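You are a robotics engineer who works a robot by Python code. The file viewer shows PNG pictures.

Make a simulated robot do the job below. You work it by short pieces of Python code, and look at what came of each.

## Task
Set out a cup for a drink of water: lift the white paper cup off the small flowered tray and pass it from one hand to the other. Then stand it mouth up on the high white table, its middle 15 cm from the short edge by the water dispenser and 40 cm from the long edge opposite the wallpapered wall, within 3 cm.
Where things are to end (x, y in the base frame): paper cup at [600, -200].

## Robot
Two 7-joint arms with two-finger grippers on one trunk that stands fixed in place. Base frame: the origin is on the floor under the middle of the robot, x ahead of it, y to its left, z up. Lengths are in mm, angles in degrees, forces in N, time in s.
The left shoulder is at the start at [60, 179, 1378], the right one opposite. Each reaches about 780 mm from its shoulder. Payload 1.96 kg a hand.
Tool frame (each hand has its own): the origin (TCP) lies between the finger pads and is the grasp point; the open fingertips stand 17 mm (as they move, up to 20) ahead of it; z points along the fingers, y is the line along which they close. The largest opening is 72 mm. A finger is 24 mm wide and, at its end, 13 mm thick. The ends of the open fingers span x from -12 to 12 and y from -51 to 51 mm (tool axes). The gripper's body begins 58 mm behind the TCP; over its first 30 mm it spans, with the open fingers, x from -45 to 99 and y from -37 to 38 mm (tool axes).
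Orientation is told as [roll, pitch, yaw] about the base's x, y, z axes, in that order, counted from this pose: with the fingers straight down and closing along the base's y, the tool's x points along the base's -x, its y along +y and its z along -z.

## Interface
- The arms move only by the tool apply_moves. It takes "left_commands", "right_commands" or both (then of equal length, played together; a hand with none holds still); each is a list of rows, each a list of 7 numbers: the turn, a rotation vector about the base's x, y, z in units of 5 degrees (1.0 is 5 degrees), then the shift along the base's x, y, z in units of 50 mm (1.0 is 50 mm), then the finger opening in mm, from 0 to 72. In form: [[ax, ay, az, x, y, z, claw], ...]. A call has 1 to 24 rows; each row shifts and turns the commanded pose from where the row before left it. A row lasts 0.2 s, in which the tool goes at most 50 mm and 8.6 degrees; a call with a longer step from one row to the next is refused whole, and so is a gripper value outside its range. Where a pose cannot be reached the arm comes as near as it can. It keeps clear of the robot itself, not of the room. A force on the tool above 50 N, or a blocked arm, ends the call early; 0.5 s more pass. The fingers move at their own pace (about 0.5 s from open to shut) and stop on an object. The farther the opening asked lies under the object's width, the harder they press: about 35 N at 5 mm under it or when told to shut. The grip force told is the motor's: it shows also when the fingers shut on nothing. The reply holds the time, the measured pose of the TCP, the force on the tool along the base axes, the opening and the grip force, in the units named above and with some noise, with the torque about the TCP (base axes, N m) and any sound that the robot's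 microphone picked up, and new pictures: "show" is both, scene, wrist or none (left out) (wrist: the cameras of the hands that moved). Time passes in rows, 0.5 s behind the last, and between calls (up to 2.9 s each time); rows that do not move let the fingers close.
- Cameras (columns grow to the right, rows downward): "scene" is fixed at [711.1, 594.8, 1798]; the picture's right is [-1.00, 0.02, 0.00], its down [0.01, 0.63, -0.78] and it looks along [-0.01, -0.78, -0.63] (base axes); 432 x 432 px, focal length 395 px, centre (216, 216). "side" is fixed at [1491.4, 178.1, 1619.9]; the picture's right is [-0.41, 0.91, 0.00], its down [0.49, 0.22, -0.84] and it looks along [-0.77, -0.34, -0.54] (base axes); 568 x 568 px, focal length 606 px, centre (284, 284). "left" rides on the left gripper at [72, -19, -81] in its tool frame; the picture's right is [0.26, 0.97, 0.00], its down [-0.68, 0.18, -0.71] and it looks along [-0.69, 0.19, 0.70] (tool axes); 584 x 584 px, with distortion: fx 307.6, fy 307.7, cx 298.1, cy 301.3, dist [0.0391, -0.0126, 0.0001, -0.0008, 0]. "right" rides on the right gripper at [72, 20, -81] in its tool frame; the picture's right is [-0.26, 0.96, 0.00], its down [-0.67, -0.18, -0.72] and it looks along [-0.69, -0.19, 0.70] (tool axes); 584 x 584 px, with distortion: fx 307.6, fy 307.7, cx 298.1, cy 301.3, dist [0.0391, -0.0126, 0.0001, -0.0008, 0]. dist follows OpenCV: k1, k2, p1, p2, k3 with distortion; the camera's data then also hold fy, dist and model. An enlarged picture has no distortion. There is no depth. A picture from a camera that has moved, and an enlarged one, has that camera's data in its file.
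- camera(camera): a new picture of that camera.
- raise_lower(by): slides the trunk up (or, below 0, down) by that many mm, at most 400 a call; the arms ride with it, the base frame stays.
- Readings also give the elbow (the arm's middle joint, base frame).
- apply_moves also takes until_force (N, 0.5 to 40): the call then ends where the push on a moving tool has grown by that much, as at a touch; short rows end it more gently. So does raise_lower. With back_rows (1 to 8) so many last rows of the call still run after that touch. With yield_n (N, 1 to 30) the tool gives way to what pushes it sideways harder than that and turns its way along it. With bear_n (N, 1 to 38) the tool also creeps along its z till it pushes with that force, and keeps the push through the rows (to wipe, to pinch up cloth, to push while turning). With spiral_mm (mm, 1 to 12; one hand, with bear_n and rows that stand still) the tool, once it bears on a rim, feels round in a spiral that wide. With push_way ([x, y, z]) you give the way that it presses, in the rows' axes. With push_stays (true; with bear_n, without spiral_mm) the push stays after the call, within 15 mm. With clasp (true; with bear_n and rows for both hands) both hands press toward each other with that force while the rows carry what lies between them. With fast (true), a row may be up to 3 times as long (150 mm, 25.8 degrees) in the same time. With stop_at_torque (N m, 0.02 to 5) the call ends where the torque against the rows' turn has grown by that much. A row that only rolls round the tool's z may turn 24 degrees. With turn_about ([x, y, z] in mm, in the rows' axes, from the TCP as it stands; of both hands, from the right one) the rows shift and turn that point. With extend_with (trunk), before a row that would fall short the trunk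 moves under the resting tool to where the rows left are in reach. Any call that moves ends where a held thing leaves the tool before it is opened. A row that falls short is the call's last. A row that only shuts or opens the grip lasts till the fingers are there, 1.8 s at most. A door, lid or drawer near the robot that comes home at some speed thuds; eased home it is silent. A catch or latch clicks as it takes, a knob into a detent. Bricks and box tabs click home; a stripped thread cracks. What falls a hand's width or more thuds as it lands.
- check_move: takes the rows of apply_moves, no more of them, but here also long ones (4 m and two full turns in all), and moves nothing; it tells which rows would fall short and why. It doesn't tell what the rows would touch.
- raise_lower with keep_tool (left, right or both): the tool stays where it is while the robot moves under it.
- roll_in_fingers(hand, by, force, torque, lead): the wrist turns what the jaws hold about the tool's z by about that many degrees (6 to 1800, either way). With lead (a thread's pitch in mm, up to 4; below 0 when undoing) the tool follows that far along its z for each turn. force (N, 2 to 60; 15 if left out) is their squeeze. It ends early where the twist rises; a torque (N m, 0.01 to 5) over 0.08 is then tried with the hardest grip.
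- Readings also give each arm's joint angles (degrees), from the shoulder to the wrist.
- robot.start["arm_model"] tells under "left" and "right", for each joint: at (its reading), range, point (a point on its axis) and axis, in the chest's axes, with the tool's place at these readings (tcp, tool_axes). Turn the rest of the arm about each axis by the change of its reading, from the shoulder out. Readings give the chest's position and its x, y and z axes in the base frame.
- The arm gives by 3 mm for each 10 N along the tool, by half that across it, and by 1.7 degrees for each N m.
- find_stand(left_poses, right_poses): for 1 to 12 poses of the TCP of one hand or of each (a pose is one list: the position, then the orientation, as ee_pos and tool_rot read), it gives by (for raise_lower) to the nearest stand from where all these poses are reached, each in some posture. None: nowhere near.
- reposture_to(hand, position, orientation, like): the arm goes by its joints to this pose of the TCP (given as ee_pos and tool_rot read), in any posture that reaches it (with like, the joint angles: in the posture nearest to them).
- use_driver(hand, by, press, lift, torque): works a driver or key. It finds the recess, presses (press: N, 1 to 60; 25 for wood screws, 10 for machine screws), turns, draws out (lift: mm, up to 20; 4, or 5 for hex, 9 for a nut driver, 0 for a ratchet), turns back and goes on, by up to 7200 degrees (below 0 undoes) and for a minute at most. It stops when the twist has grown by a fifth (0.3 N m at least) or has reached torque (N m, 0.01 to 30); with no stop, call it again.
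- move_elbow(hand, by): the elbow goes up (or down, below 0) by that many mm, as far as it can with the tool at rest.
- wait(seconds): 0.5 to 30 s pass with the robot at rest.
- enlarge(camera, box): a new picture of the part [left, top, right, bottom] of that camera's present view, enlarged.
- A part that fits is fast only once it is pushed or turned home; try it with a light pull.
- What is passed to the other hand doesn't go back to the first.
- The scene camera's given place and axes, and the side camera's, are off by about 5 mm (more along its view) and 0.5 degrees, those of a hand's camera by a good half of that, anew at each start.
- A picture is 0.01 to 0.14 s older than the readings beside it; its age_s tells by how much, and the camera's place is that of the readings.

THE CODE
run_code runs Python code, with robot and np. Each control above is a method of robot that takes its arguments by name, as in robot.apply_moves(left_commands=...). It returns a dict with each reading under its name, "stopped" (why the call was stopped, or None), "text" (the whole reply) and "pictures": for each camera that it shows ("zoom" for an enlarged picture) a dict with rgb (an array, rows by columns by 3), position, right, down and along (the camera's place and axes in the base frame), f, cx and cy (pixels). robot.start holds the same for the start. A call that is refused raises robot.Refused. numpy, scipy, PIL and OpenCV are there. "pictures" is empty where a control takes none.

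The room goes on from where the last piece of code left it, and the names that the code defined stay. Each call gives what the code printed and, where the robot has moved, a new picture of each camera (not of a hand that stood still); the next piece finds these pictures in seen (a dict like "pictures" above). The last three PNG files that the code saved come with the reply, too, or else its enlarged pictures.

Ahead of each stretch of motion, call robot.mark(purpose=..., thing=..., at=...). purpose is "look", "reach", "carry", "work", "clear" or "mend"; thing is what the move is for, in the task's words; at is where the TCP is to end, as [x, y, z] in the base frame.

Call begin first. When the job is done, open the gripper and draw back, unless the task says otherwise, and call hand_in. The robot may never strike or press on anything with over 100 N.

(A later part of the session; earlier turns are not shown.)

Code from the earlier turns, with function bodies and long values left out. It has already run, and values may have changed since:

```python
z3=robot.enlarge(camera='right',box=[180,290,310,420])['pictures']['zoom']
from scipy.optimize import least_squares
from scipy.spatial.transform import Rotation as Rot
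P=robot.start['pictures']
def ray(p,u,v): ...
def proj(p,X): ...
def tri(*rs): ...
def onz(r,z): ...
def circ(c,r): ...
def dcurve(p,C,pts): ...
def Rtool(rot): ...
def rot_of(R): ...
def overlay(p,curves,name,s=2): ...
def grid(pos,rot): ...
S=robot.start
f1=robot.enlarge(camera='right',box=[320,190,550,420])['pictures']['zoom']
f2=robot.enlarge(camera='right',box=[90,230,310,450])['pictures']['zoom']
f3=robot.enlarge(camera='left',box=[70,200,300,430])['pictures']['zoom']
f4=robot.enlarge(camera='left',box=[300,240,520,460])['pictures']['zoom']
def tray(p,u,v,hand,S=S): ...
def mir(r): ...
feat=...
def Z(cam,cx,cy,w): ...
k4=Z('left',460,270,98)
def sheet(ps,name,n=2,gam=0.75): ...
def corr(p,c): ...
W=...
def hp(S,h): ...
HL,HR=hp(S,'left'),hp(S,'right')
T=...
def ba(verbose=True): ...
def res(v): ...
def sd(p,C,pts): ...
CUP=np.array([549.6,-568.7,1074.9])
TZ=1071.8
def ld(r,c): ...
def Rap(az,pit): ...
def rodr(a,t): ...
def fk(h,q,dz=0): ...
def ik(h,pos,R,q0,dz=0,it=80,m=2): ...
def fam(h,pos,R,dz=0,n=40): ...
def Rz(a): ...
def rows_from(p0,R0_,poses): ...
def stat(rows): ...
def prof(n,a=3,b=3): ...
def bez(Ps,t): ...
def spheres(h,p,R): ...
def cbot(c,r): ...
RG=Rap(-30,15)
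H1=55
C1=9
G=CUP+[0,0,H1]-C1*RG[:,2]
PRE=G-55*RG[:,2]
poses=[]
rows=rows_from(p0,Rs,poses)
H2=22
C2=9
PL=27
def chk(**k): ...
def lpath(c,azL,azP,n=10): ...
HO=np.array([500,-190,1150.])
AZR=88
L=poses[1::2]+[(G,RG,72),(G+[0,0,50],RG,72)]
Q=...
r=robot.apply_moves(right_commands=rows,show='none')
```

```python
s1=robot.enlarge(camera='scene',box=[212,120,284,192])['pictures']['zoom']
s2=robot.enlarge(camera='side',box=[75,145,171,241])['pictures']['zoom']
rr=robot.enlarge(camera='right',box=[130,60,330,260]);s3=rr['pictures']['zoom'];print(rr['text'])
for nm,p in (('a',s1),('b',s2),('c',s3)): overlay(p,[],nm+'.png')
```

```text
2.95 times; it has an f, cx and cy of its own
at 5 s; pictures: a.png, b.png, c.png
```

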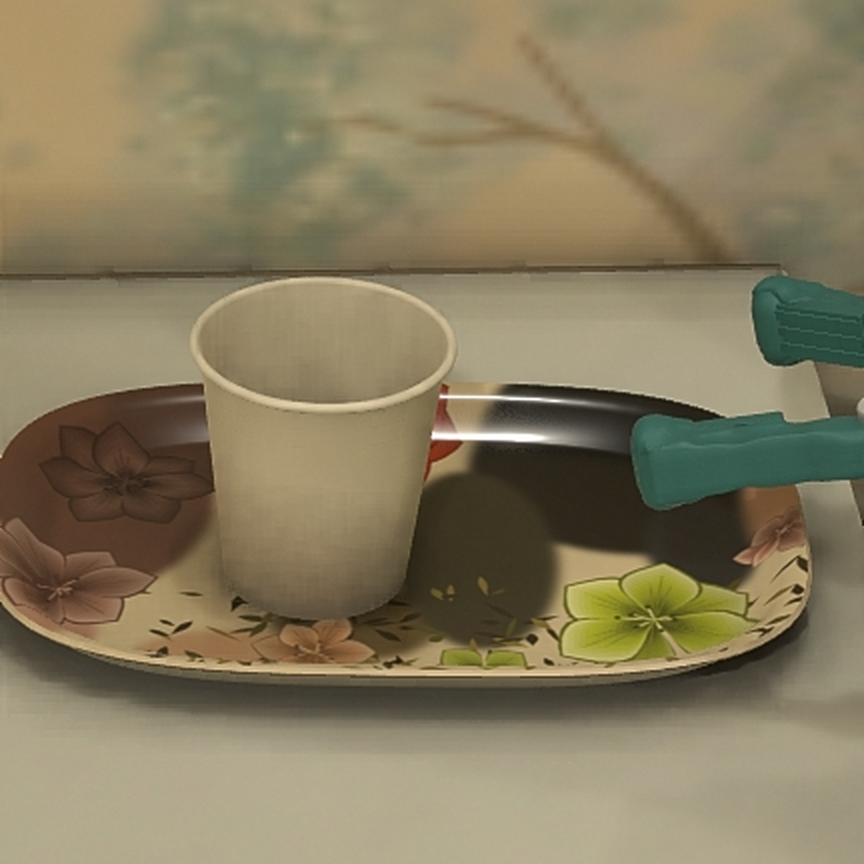

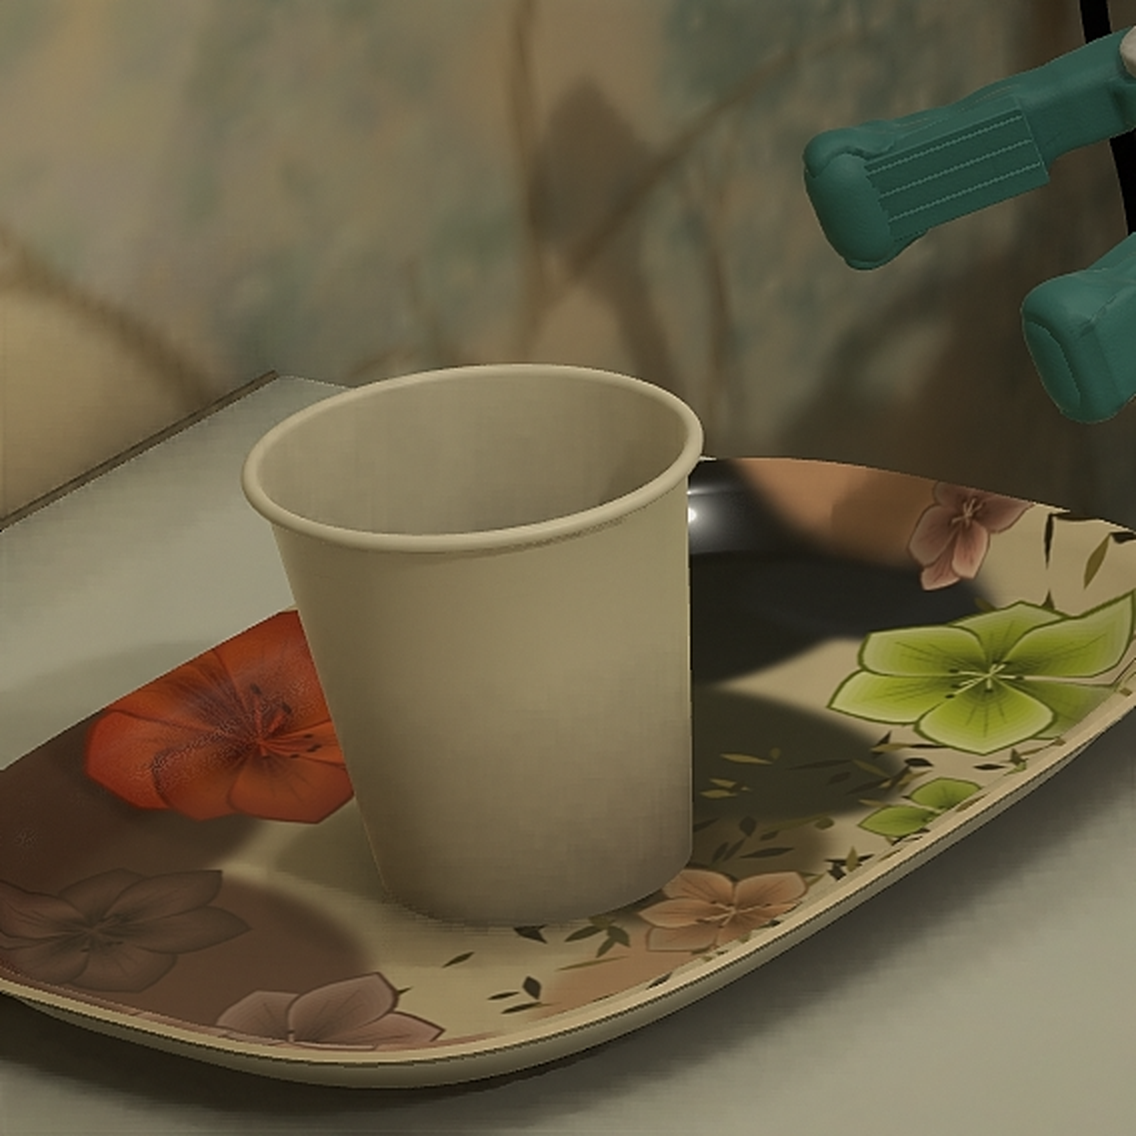

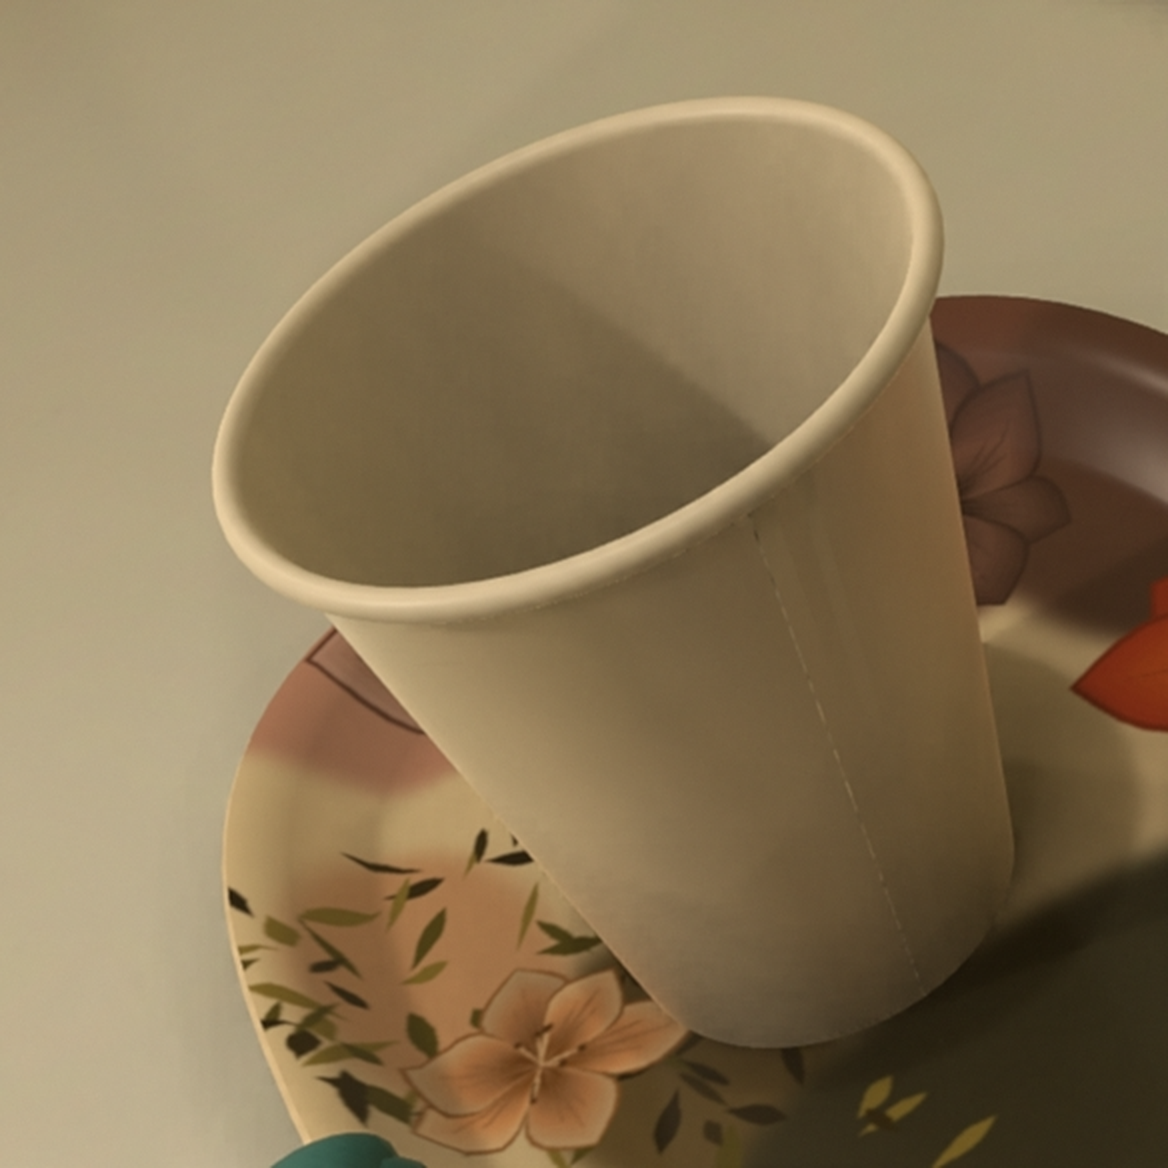

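```python
HR2=hp(r,'right');print(HR2[1].T@(s3['position']-HR2[0]),HR[1].T@(z3['position']-HR[0]),HL[1].T@(k4['position']-HL[0]))
W['or'].append(('right',s3,541/2,1066/2))
W['green'].append(('right',seen['right'],311.5,322))
T['padback']+=[('side',s2,1020/2,104/2,HR2,1,1),('side',s2,1048/2,182/2,HR2,-1,1),('scene',s1,782/2,411/2,HR2,1,-1)]
CC,XX=ba(False)
for k,v in {**CC,**XX}.items():print(k,v.round(2))
obs=[('scene',s1,np.array([(191,343),(458,349),(325,277),(325,414)])/2,np.array([(224,580),(315,620),(260,610),(370,609),(404,580)])/2),
('side',s2,np.array([(242,478),(705,438),(520,363),(430,553)])/2,np.array([(390,895),(520,924),(620,906),(691,855)])/2),
('right',s3,np.array([(212,475),(944,240),(750,96),(410,622),(480,165),(300,312),(700,533),(850,420)])/2,np.array([(770,1048),(700,1032),(920,995),(1014,870),(850,1033)])/2)]
def res(v,obs):
    x,y,zt,zb,rt,rb=v
    Tt=circ([x,y,zt],rt-1.5);B=circ([x,y,zb],rb)
    return np.concatenate([np.r_[sd(corr(p,CC[c]),Tt,a)-1.5,sd(corr(p,CC[c]),B,b)] for c,p,a,b in obs])
s=least_squares(res,[612,-562,1149,1074,37,26],args=(obs,));print(s.x.round(1),np.round(s.fun,1))
sA=least_squares(res,s.x,args=(obs[:2],));print(sA.x.round(1))
sB=least_squares(lambda v:res([*v[:4],s.x[4],v[4]],obs[2:]),s.x[[0,1,2,3,5]]);print(sB.x.round(1))
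CUP=s.x[[0,1,3]]
# pad front
c2,c1,c3,c4=corr(f2,CC['right']),corr(f1,CC['right']),corr(f3,CC['left']),corr(f4,CC['left'])
for k,(a,b,c,d) in feat.items():
    ra=tray(c2,a[0],a[1],'right');rb=tray(c1,b[0]-584,b[1],'right');rc_=tray(c3,c[0],c[1]-584,'left');rd=tray(c4,d[0]-584,d[1]-584,'left')
    print(k,tri(mir(ra),rb,mir(rc_),rd)[0].round(1))
for az in(-15,-20,-25,-30,-35):
    R=Rap(az,15);g=CUP+[0,0,H1]-C1*R[:,2];q,e=ik('right',g,R,r['right_joint angles']);print(az,q.round(),e)
```

```text
[ 71.1940673   20.00887306 -81.07268208] [ 71.03235497  18.61896761 -81.86762848] [ 71.5 -21.5 -80.1]
scene [-1.7  -1.62  2.72 -0.06  0.18  0.45]
side [-0.19 -1.35  3.14 -0.09  0.26  0.04]
left [-0.01  0.05 -2.17  0.02 -0.03  0.06]
right [-1.36  0.68 -0.72 -0.12  0.04  0.22]
near [ 450.68  202.32 1071.98]
far [ 450.2  -748.16 1071.86]
green [ 518.23 -538.53 1074.55]
or [ 614.79 -525.66 1074.55]
neck [ 775.63  -51.31 1084.02]
end [ 869.2   -50.16 1074.11]
h1 [ 313.69 -739.95 1397.75]
h2 [ 304.9  -739.83 1375.9 ]
dot [ 186.26 -719.6  1390.78]
pivot [  8.95  25.21 -50.86]
padback [  6.59  28.66 -21.39]
[ 611.7 -567.6 1148.5 1075.2   37.    26. ] [-0.4  0.2 -0.7  0.5  0.8  0.7  0.9 -0.  -0.2 -0.6  0.9  0.1 -0.  -0.5 -0.4  0.   0.5 -0.4  0.7  0.6 -0.5  0.6 -0.8 -0.5 -0.1 -0.4 -0.9 -0.5  0.5 -0.4]
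[ 611.9 -566.3 1148.7 1075.7   37.    26.1]
[ 611.9 -568.4 1148.5 1075.3   26.1]
pivot [  9.   25.2 -50.9]
padback_near [  6.7  28.8 -21.6]
padback_far [ -6.3  28.5 -21.4]
padfront_near [ 8.4 37.3  5.7]
tip [ 7.4 46.3 20.2]
-15 [  23.   86.  -37.   61.  -23.  -51. -131.] 0.00014358473489588475
-20 [  20.   84.  -36.   64.  -17.  -48. -135.] 5.450245489572616e-05
-25 [  18.   83.  -35.   66.  -10.  -44. -139.] 2.2110207181429724e-05
-30 [  16.   83.  -35.   67.   -2.  -41. -143.] 1.0871034594479362e-05
-35 [  14.   82.  -35.   67.    7.  -37. -148.] 1.2598107745885145e-05
at 5 s; pictures: none, as the robot has not moved
```

```python
NOM={'right':np.array([72,20,-81.]),'left':np.array([72,-19,-81.])}
def camR(p): return np.array([p['right'],p['down'],p['along']]).T
RC={h:Rtool(S[h+'_tool_rot']).T@camR(P[h]) for h in NOM}
def tool_of(p,h):
    R=camR(p)@RC[h].T;u,_,v=np.linalg.svd(R);R=u@v;return p['position']-R@NOM[h],R
def slerp(A,B,t): return Rot.from_rotvec(Rot.from_matrix(B@A.T).as_rotvec()*t).as_matrix()@A
CUP=np.array([611.8,-568.1,1075.2])
RG=Rap(-17,15);G=CUP+[0,0,H1]-C1*RG[:,2];PRE2=G-32*RG[:,2]
p0=(tool_of(s3,'right')[0]+HR2[0])/2;Ra=HR2[1]
poses=[(p0+(PRE2-p0)*t,slerp(Ra,RG,t),72) for t in prof(6,2,2)]
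rows=rows_from(p0,Ra,poses);print(stat(rows),chk(right_commands=rows))
robot.mark(purpose='reach',thing='white paper cup',at=[float(v) for v in G.round()])
r=robot.apply_moves(right_commands=rows,show='none');print(r['text']);print(PRE2,rot_of(RG))
```

```text
(array([1.1, 2.1, 3.2, 3.2, 2.1, 1.1]), array([ 7., 13., 20., 20., 13.,  7.])) every row is in reach
time_s: 7.2
left_ee_pos: [336.9, -53.3, 1291.3]
left_tool_rot: [0.0, 0.1, 0.0]
left_contact_force: [0.3, -0.6, -0.3]
left_moment: [0.02, 0.0, -0.03]
left_grip_width: 72.1
left_gripper_force: 0.0
left_joint angles: [-38.4, 11.0, 1.7, 115.2, -0.4, 53.8, 40.3]
left_elbow: [125.0, 124.1, 1637.5]
right_ee_pos: [575.8, -554.5, 1142.8]
right_tool_rot: [0.2, 75.0, 163.0]
right_contact_force: [0.1, 0.3, 0.2]
right_moment: [-0.04, -0.01, 0.02]
right_grip_width: 72.0
right_gripper_force: 0.0
right_joint angles: [17.6, 79.5, -38.1, 75.9, -18.9, -57.3, -134.3]
right_elbow: [312.5, -280.7, 1402.7]
right joints allow a turn about the tool's z of: [360.0, -80.0]
trunk travel left (down, up): [-923.0, 67.0]
chest position: [2.8, -1.3, 1378.1]
chest axes: [[1.0, 0.0, -0.0018], [0.0, 1.0, 0.0014], [0.0018, -0.0014, 1.0]]
[ 573.92750207 -556.5212154  1140.81158085] [  0.  75. 163.]
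at 7 s; pictures: scene, right, side
```

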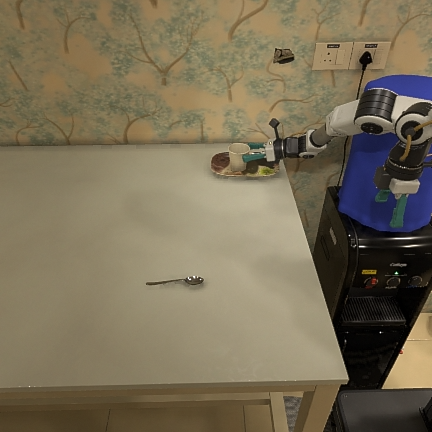

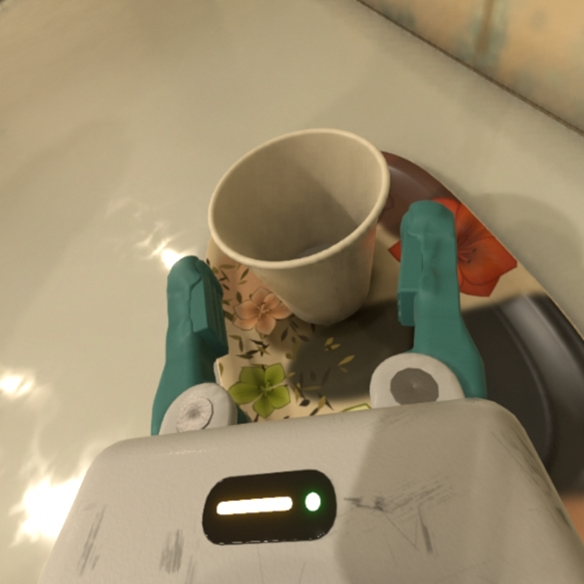

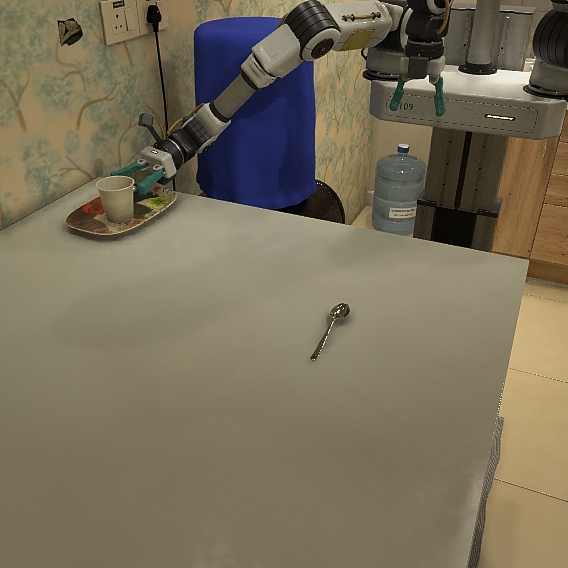

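```python
for i in range(3):
    c=robot.camera(camera='right');print(c['pictures']['right']['position'],c['text'][:100])
HR3=hp(r,'right');s3=robot.enlarge(camera='right',box=[190,115,410,335])['pictures']['zoom']
print(HR3[1].T@(s3['position']-HR3[0]),tool_of(s3,'right')[0])
pl=robot.camera(camera='left')['pictures']['left'];print(hp(r,'left')[1].T@(pl['position']-hp(r,'left')[0]))
s1=robot.enlarge(camera='scene',box=[212,120,284,192])['pictures']['zoom']
s2=robot.enlarge(camera='side',box=[85,135,181,231])['pictures']['zoom']
def cupc(c,A=np.eye(3)): return [circ([0,0,0],26)@A.T+c,circ([0,0,73.3],35.5)@A.T+c]
overlay(corr(s3,CC['right']),cupc(CUP),'c.png')
def fingc(H):
    L=[[[6.6,s*28.7,-21.4],[-6.6,s*28.7,-21.4],[-6.6,s*37.3,5.7],[6.6,s*37.3,5.7],[6.6,s*28.7,-21.4]] for s in(1,-1)]
    return [np.array(l)@H[1].T+H[0] for l in L]
overlay(corr(s1,CC['scene']),cupc(CUP)+fingc(HR3),'a.png');overlay(corr(s2,CC['side']),cupc(CUP)+fingc(HR3),'b.png')
```

```text
[ 513.4 -555.8 1232.7] taken
[ 513.4 -555.8 1232.7] taken
[ 513.4 -555.8 1232.7] taken
[ 71.49048781  19.76821167 -80.47228069] [ 576.22769526 -554.23222869 1142.17253013]
[ 71.43969221 -21.6        -79.97543609]
at 7 s; pictures: c.png, a.png, b.png
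```

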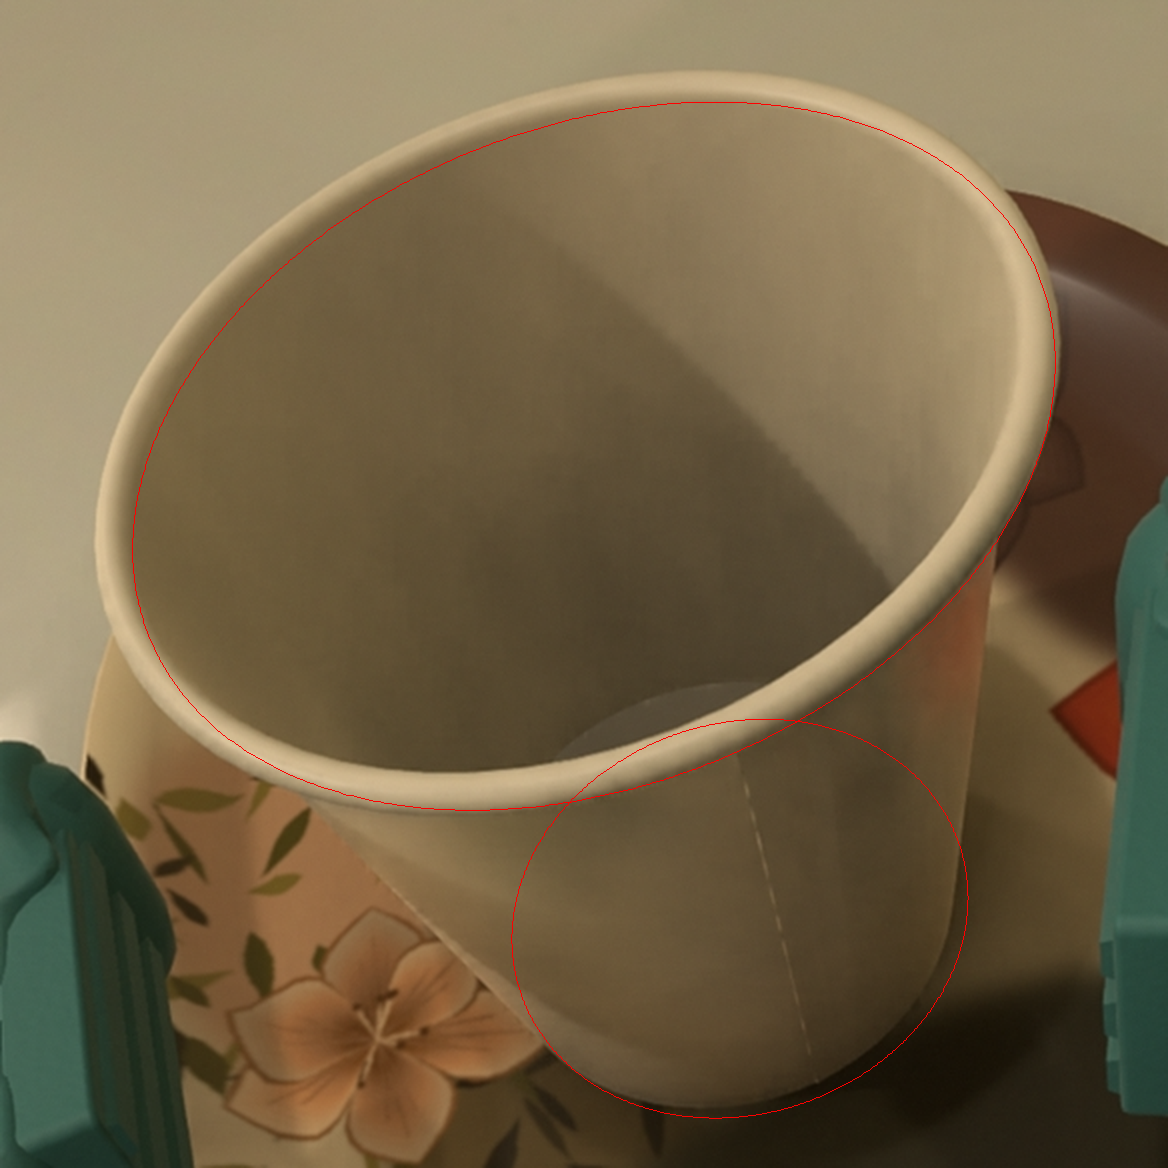

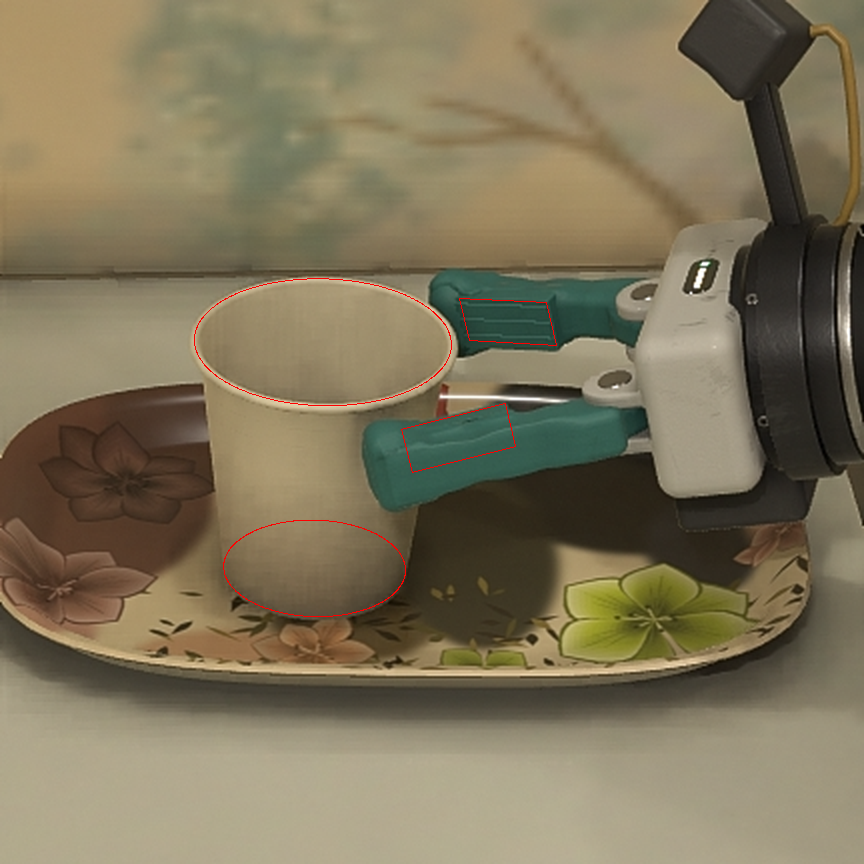

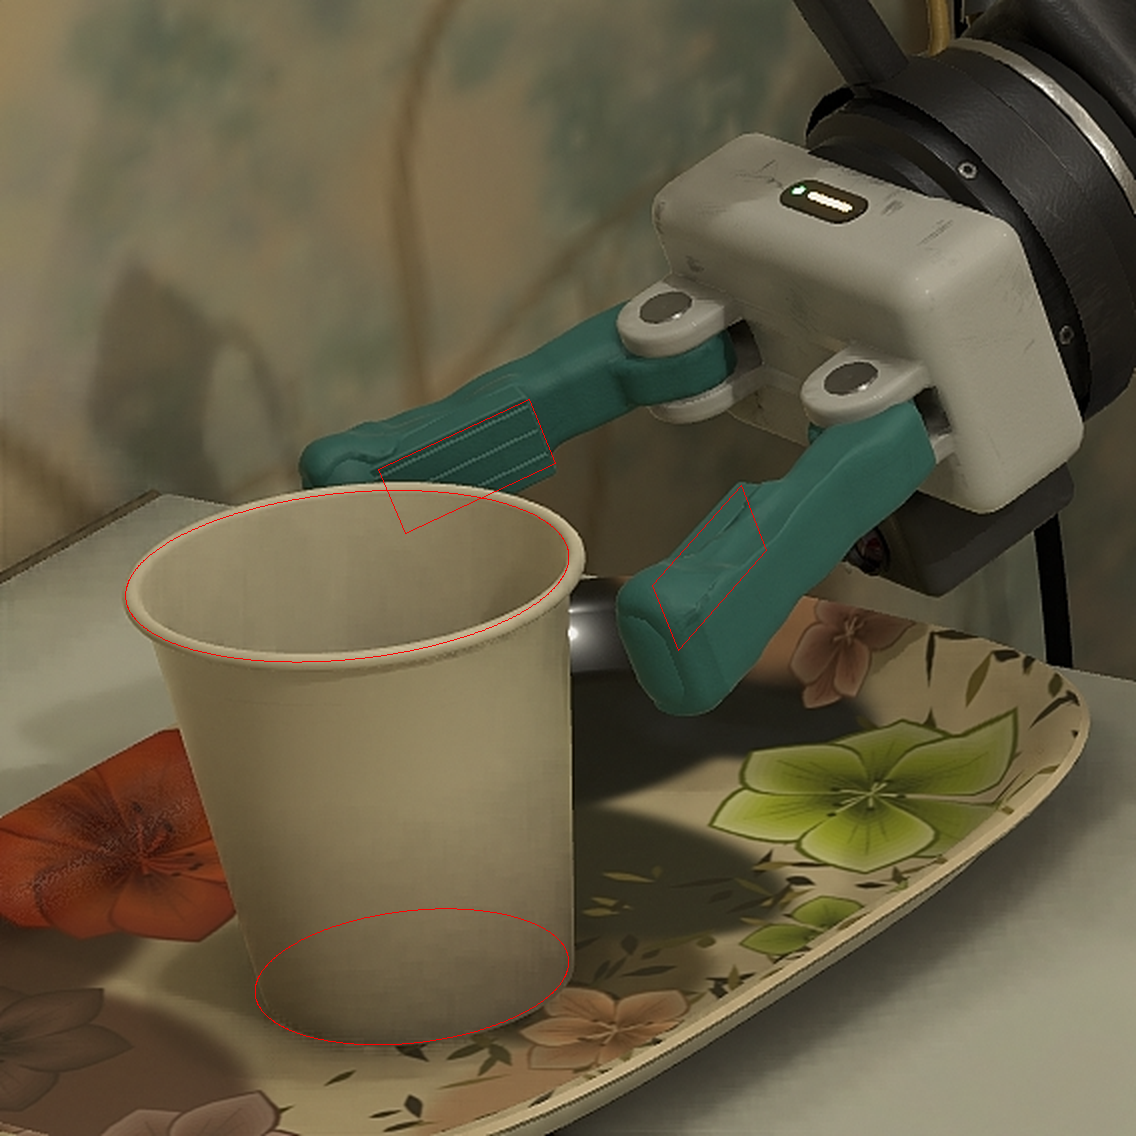

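```python
CT={}
for h,H in(('right',HR),('left',HL)):
    q=corr(P[h],CC[h]);CT[h]=(H[1].T@(q['position']-H[0]),H[1].T@camR(q))
def hcam(p,h,H):
    q=dict(p);q['position']=H[0]+H[1]@CT[h][0];q['right'],q['down'],q['along']=(H[1]@CT[h][1]).T;return q
def cres(c,A,ob):
    B,Tt=cupc(c,A)
    return np.concatenate([np.r_[sd(p,Tt,np.array(a)/2)-1.5 if len(a) else [],sd(p,B,np.array(b)/2) if len(b) else []] for p,a,b in ob])
oW=[(hcam(s3,'right',HR3),[(95,530),(1060,350),(700,70),(450,815),(300,205),(950,140),(800,725),(200,742),(980,560)],[(715,1108),(820,1082),(915,1005),(600,1080),(948,935)])]
s=least_squares(lambda v:cres(v,np.eye(3),oW),CUP);print(s.x.round(1),s.fun.round(1))
oF=[(corr(s1,CC['scene']),obs[0][2]*2,obs[0][3]*2),(corr(s2,CC['side']),[(123,597),(587,556),(400,481),(310,671)],[(400,1043),(500,1025),(573,975)])]
s_=least_squares(lambda v:cres(v,np.eye(3),oF),CUP);print(s_.x.round(1),s_.fun.round(1))
pv=[tri(ray(corr(s1,CC['scene']),a[0]/2,a[1]/2),ray(corr(s2,CC['side']),b[0]/2,b[1]/2))[0] for a,b in(((615,379),(850,377)),((646,291),(665,306)))]
print([(HR3[1].T@(x-HR3[0])).round(1) for x in pv])
```

```text
[ 612.  -566.1 1076.1] [ 0.2  0.   0.  -0.   0.  -0.1  0.4  0.1 -0.1  0.   0.1  0.1 -0.5 -0.1]
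[ 611.9 -566.3 1075.5] [-0.6  0.3 -0.4  0.1  0.5  0.2  0.4 -0.3 -0.2  0.3  0.1  0.1 -0.1 -0.3 -0.3 -0.2]
[array([  8.3, -24. , -51. ]), array([  8.7,  25.2, -50.6])]
at 7 s; pictures: none, as the robot has not moved
```

```python
CUP=np.array([612,-566.3,1075.5]);H1=54.5;C1=8.5
G=CUP+[0,0,H1]-C1*RG[:,2]
p0,Ra=HR3
poses=[(bez([p0,G-18*RG[:,2],G],t),slerp(Ra,RG,t),72) for t in prof(5,1,2)]
rows=rows_from(p0,Ra,poses);print(stat(rows))
robot.mark(purpose='reach',thing='white paper cup',at=[float(v) for v in G.round()])
r=robot.apply_moves(right_commands=rows,show='none')
def show(r,hs=('right','left')):
    print('stopped',r['stopped'],'t',r['time_s'])
    for l in r['text'].split('\n'):
        if l.startswith(('chest','trunk','time_s')):continue
        if any(l.startswith(h) for h in('left','right') if h not in hs):continue
        print(l)
show(r,['right']);print(G)
HR4=hp(r,'right');s3=robot.enlarge(camera='right',box=[170,170,440,440])['pictures']['zoom']
overlay(hcam(s3,'right',HR4),cupc(CUP)+fingc(HR4),'c.png')
```

```text
(array([0. , 0.1, 0.1, 0. , 0. ]), array([4., 9., 9., 7., 3.]))
stopped None t 9.5
right_ee_pos: [602.1, -562.3, 1134.2]
right_tool_rot: [0.2, 75.0, 163.0]
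right_contact_force: [0.1, -0.2, -0.1]
right_moment: [-0.01, 0.02, 0.0]
right_grip_width: 72.0
right_gripper_force: 0.0
right_joint angles: [19.8, 84.2, -37.7, 64.7, -18.8, -51.3, -132.5]
right_elbow: [308.9, -289.7, 1375.5]
right joints allow a turn about the tool's z of: [360.0, -80.0]
[ 604.14838458 -563.89952027 1132.19996188]
at 9 s; pictures: scene, right, side, c.png
```

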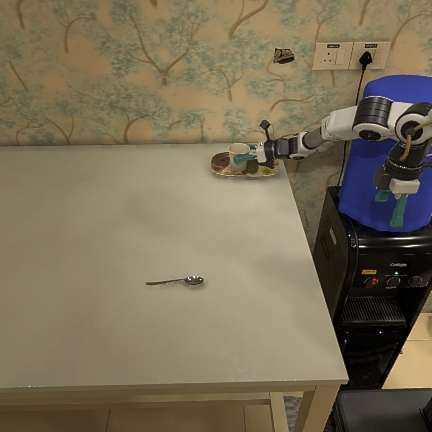

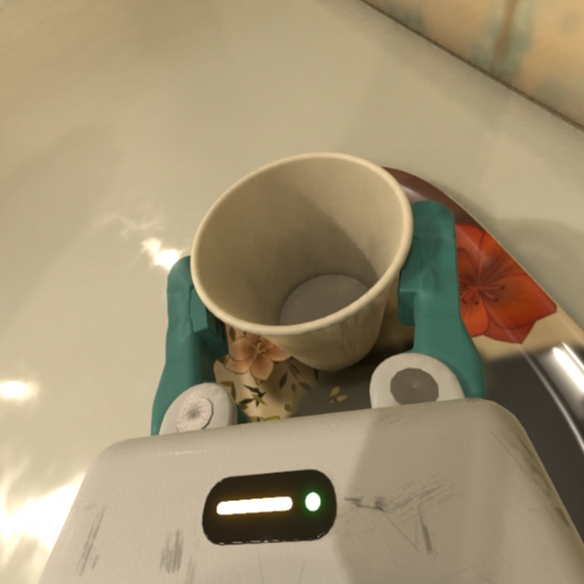

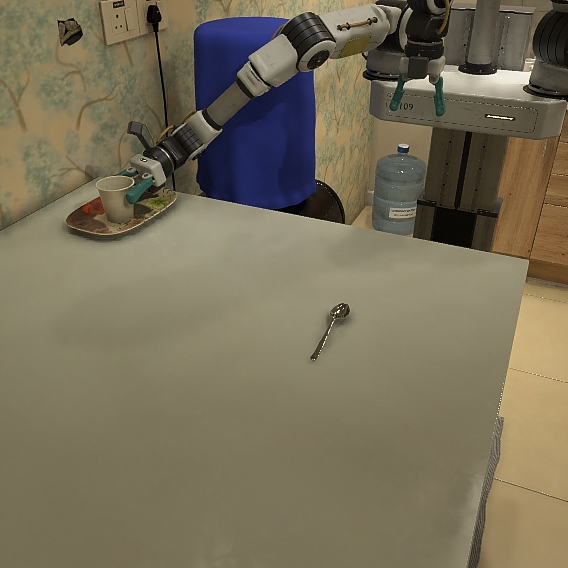

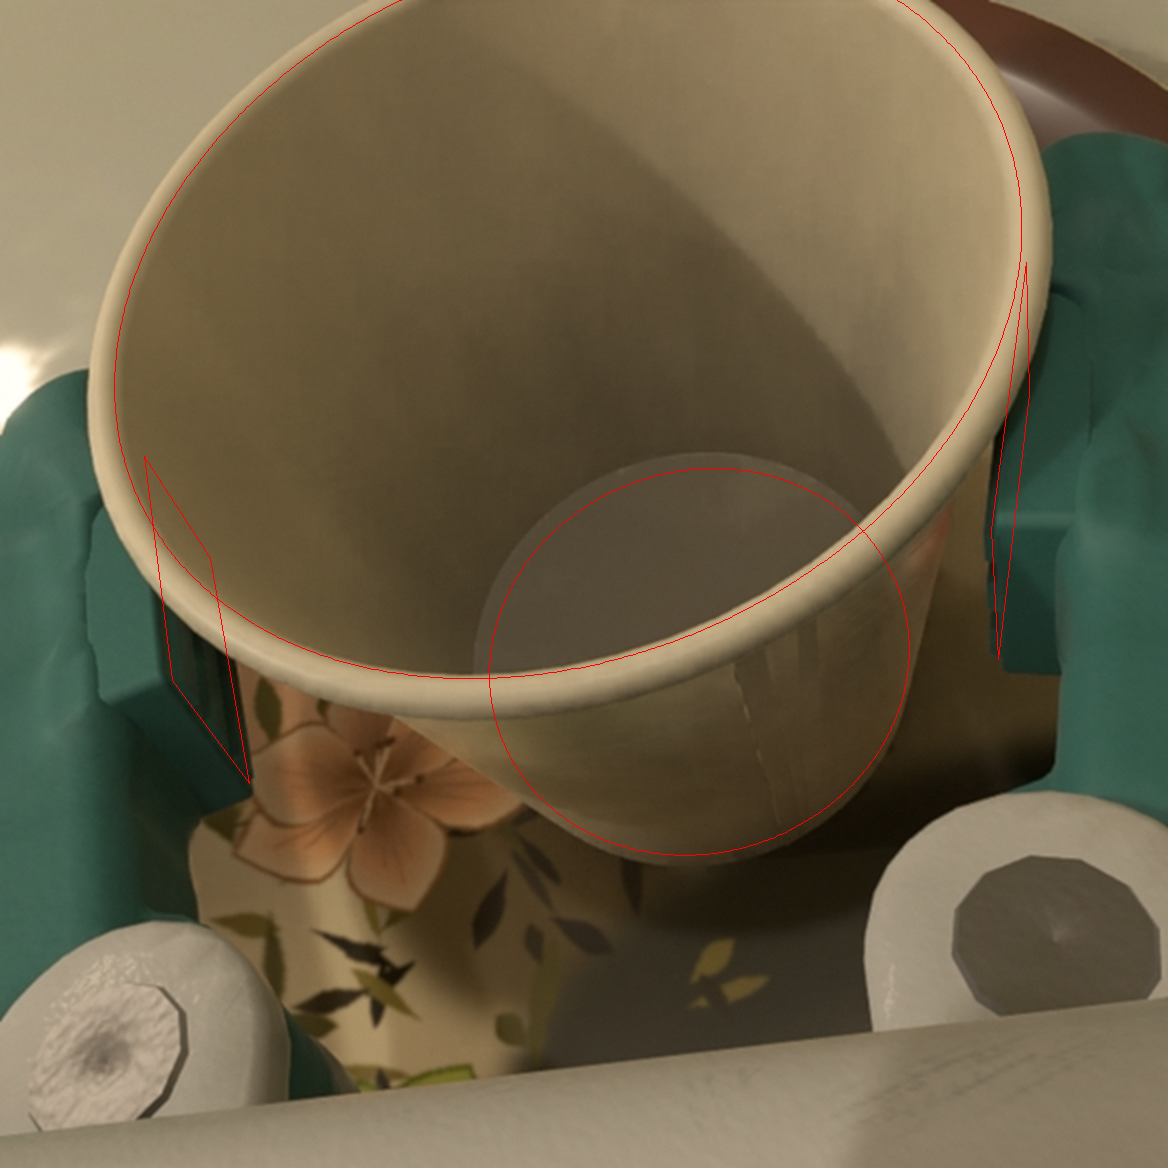

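```python
oW=[(hcam(s3,'right',HR4),[(88,390),(1053,230),(470,720),(200,625),(800,625),(980,460),(200,125),(1000,70)],[(685,867),(780,838),(860,765),(600,848)])]
s=least_squares(lambda v:cres(v,np.eye(3),oW),CUP);print(s.x.round(1),s.fun.round(1))
def rel(c,A,H):
    p,R=H;b=R.T@(c-p);a=R.T@A[:,2];h=-b[0]/a[0];return dict(h=round(h,1),lat=round((b+h*a)[1],1),c=round((b+h*a)[2],1))
def touch(c,A,H):
    p,R=H;out=[]
    for sy in(1,-1):
        t=np.linspace(0,1.3,40);base=np.c_[np.full(40,6.6),28.7+8.3*t,-21.4+27.1*t];base[t>1.05,0]=10
        for a in np.arange(-5,25,.05):
            ca,sa=np.cos(np.radians(a)),np.sin(np.radians(a));y=base[:,1]-25.2;z=base[:,2]+50.9
            Q=np.c_[base[:,0],sy*(25.2+y*ca-z*sa),-50.9+y*sa+z*ca];X=(Q@R.T+p-c)@A
            g=np.hypot(X[:,0],X[:,1])-(25.8+.117*X[:,2])
            if g.min()<0:break
        i=g.argmin();out.append((round(a,1),'z',round(Q[i,2],1),'h',round(X[i,2],1),'open@tcp',round(72-2*np.radians(a)*51,1),'open@tip',round(72-2*np.radians(a)*62,1)))
    return out
print(rel(s.x,np.eye(3),HR4));print(*touch(s.x,np.eye(3),HR4),sep='\n')
```

```text
[ 610.9 -565.8 1076.5] [-0.1  0.4  0.4 -0.2  0.4  0.5  0.1  0.1  0.4 -0.5 -1.4  0.2]
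{'h': np.float64(55.2), 'lat': np.float64(0.8), 'c': np.float64(9.7)}
(np.float64(2.1), 'z', np.float64(-2.1), 'h', np.float64(64.6), 'open@tcp', np.float64(68.2), 'open@tip', np.float64(67.3))
(np.float64(3.9), 'z', np.float64(-1.0), 'h', np.float64(64.3), 'open@tcp', np.float64(65.0), 'open@tip', np.float64(63.5))
at 9 s; pictures: none, as the robot has not moved
```

```python
d=(RG@np.array([-0.5,0.6,1.2]))/50
r=robot.apply_moves(right_commands=[[0,0,0,*map(float,d),64.3],[0,0,0,0,0,0,64.3],[0,0,0,0,0,0,64.3]],show='none');show(r,['right'])
HR5=hp(r,'right');s3=robot.enlarge(camera='right',box=[170,135,440,405])['pictures']['zoom']
overlay(hcam(s3,'right',HR5),cupc(s.x)+fingc(HR5),'c.png')
```

```text
stopped None t 10.2
right_ee_pos: [603.6, -564.3, 1130.9]
right_tool_rot: [-0.4, 75.2, 163.0]
right_contact_force: [0.1, -0.2, 0.5]
right_mean force: [0.38, -0.47, 0.2]
right_moment: [0.0, 0.01, 0.0]
right_grip_width: 63.9
right_gripper_force: 0.6
right_joint angles: [20.3, 84.9, -37.7, 63.5, -19.0, -51.2, -132.2]
right_elbow: [306.0, -289.7, 1376.1]
right joints allow a turn about the tool's z of: [360.0, -80.0]
at 10 s; pictures: scene, right, side, c.png
```

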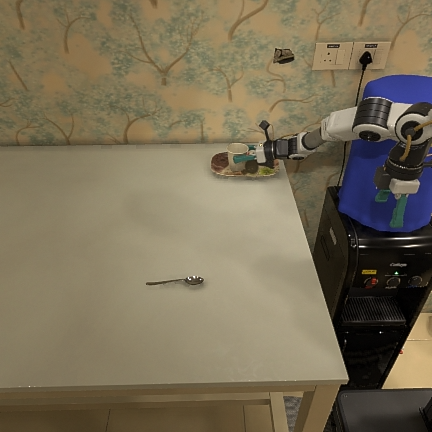

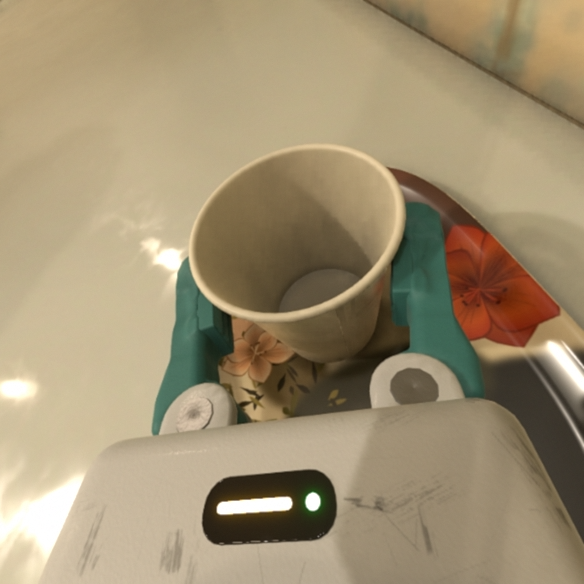

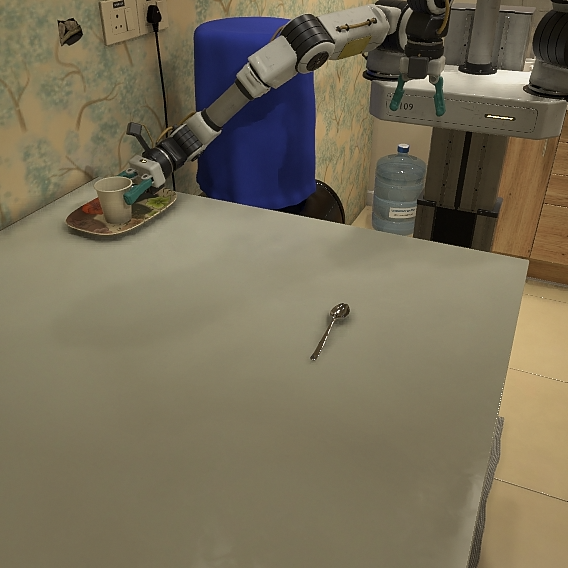

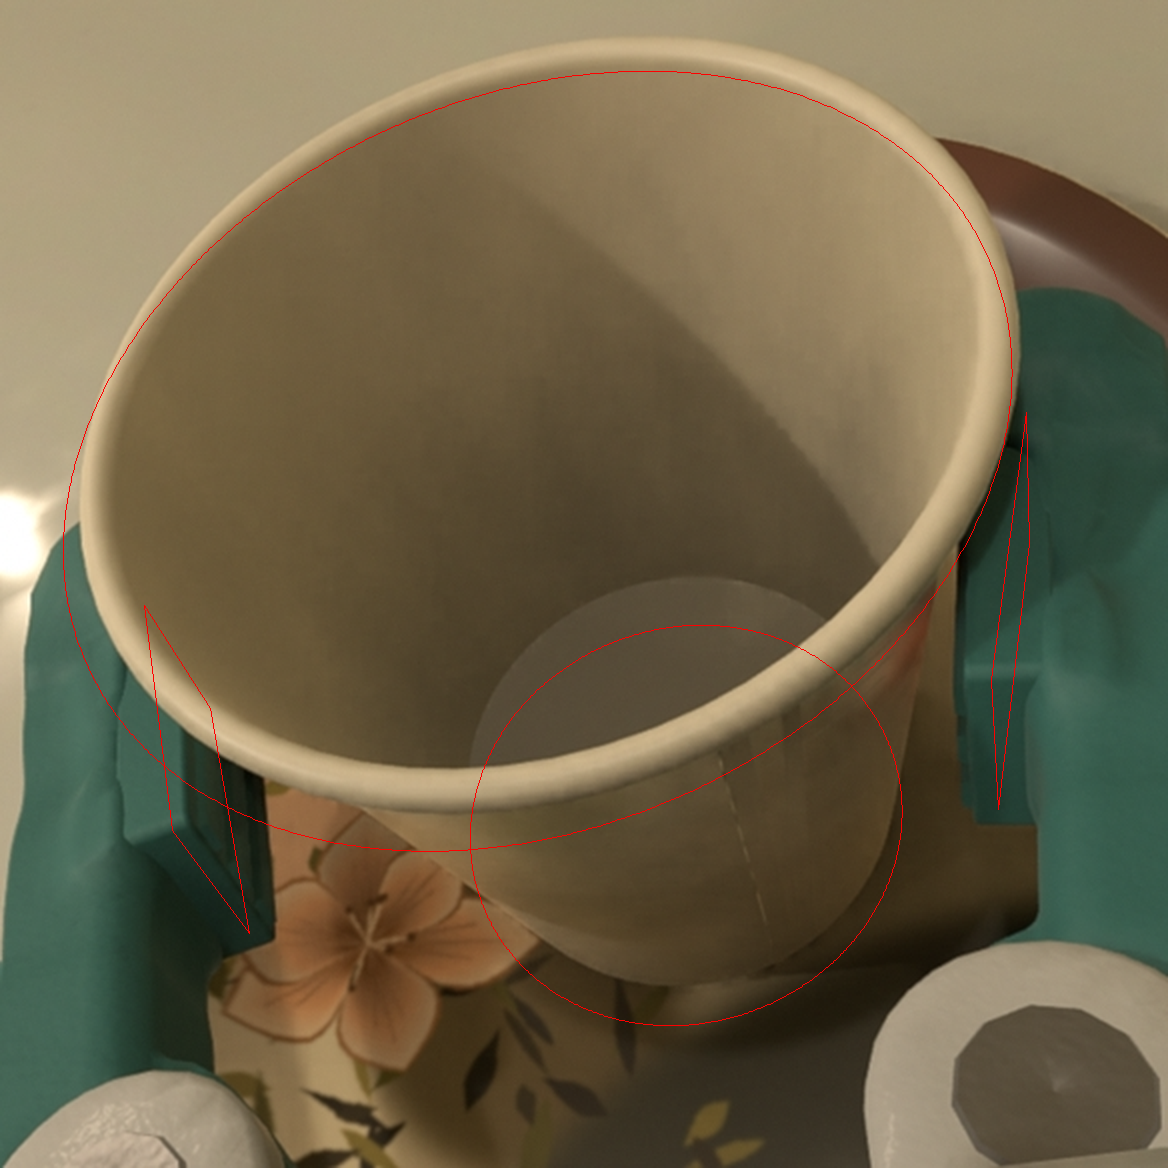

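```python
oW=[(hcam(s3,'right',HR5),[(79,495),(1020,335),(440,813),(200,730),(800,682),(960,530),(200,240),(650,36),(900,112),(400,93)],[(680,986),(780,963),(860,890),(580,962)])]
def tilt(v): return Rot.from_rotvec(np.radians([v[0],v[1],0])).as_matrix()
s=least_squares(lambda v:cres(v[:3],tilt(v[3:]),oW),[*CUP,0,0]);print(s.x.round(1),s.fun.round(1))
print(rel(s.x[:3],tilt(s.x[3:]),HR5));print(*touch(s.x[:3],tilt(s.x[3:]),HR5),sep='\n')
s1=robot.enlarge(camera='scene',box=[212,120,284,192])['pictures']['zoom']
s2=robot.enlarge(camera='side',box=[80,140,176,236])['pictures']['zoom']
cv=cupc(s.x[:3],tilt(s.x[3:]))
overlay(corr(s1,CC['scene']),cv,'a.png');overlay(corr(s2,CC['side']),cv,'b.png')
# finger angle
for (u0,v0),(u1,v1) in(((250,935),(274,935)),((1003,817),(974,817))):
    for u,v in((u0,v0),(u1,v1)):
        o,d=ray(hcam(s3,'right',(np.zeros(3),np.eye(3))),u/2,v/2);X=o+d*(-6.6-o[0])/d[0];print(X.round(1))
```

```text
[ 615.8 -568.1 1073.9   -0.1    0.4] [-0.1  0.   0.5 -0.4 -0.4  0.1 -0.2  0.2 -0.4  0.3  0.2  0.4 -0.2 -0.1]
{'h': np.float64(53.6), 'lat': np.float64(-0.0), 'c': np.float64(13.6)}
(np.float64(4.3), 'z', np.float64(8.3), 'h', np.float64(64.4), 'open@tcp', np.float64(64.3), 'open@tip', np.float64(62.6))
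(np.float64(4.1), 'z', np.float64(8.2), 'h', np.float64(64.7), 'open@tcp', np.float64(64.7), 'open@tip', np.float64(63.1))
[ -6.6 -28.6 -21.6]
[ -6.6 -26.5 -22. ]
[ -6.6  28.8 -22.2]
[ -6.6  26.9 -21.7]
at 10 s; pictures: a.png, b.png
```

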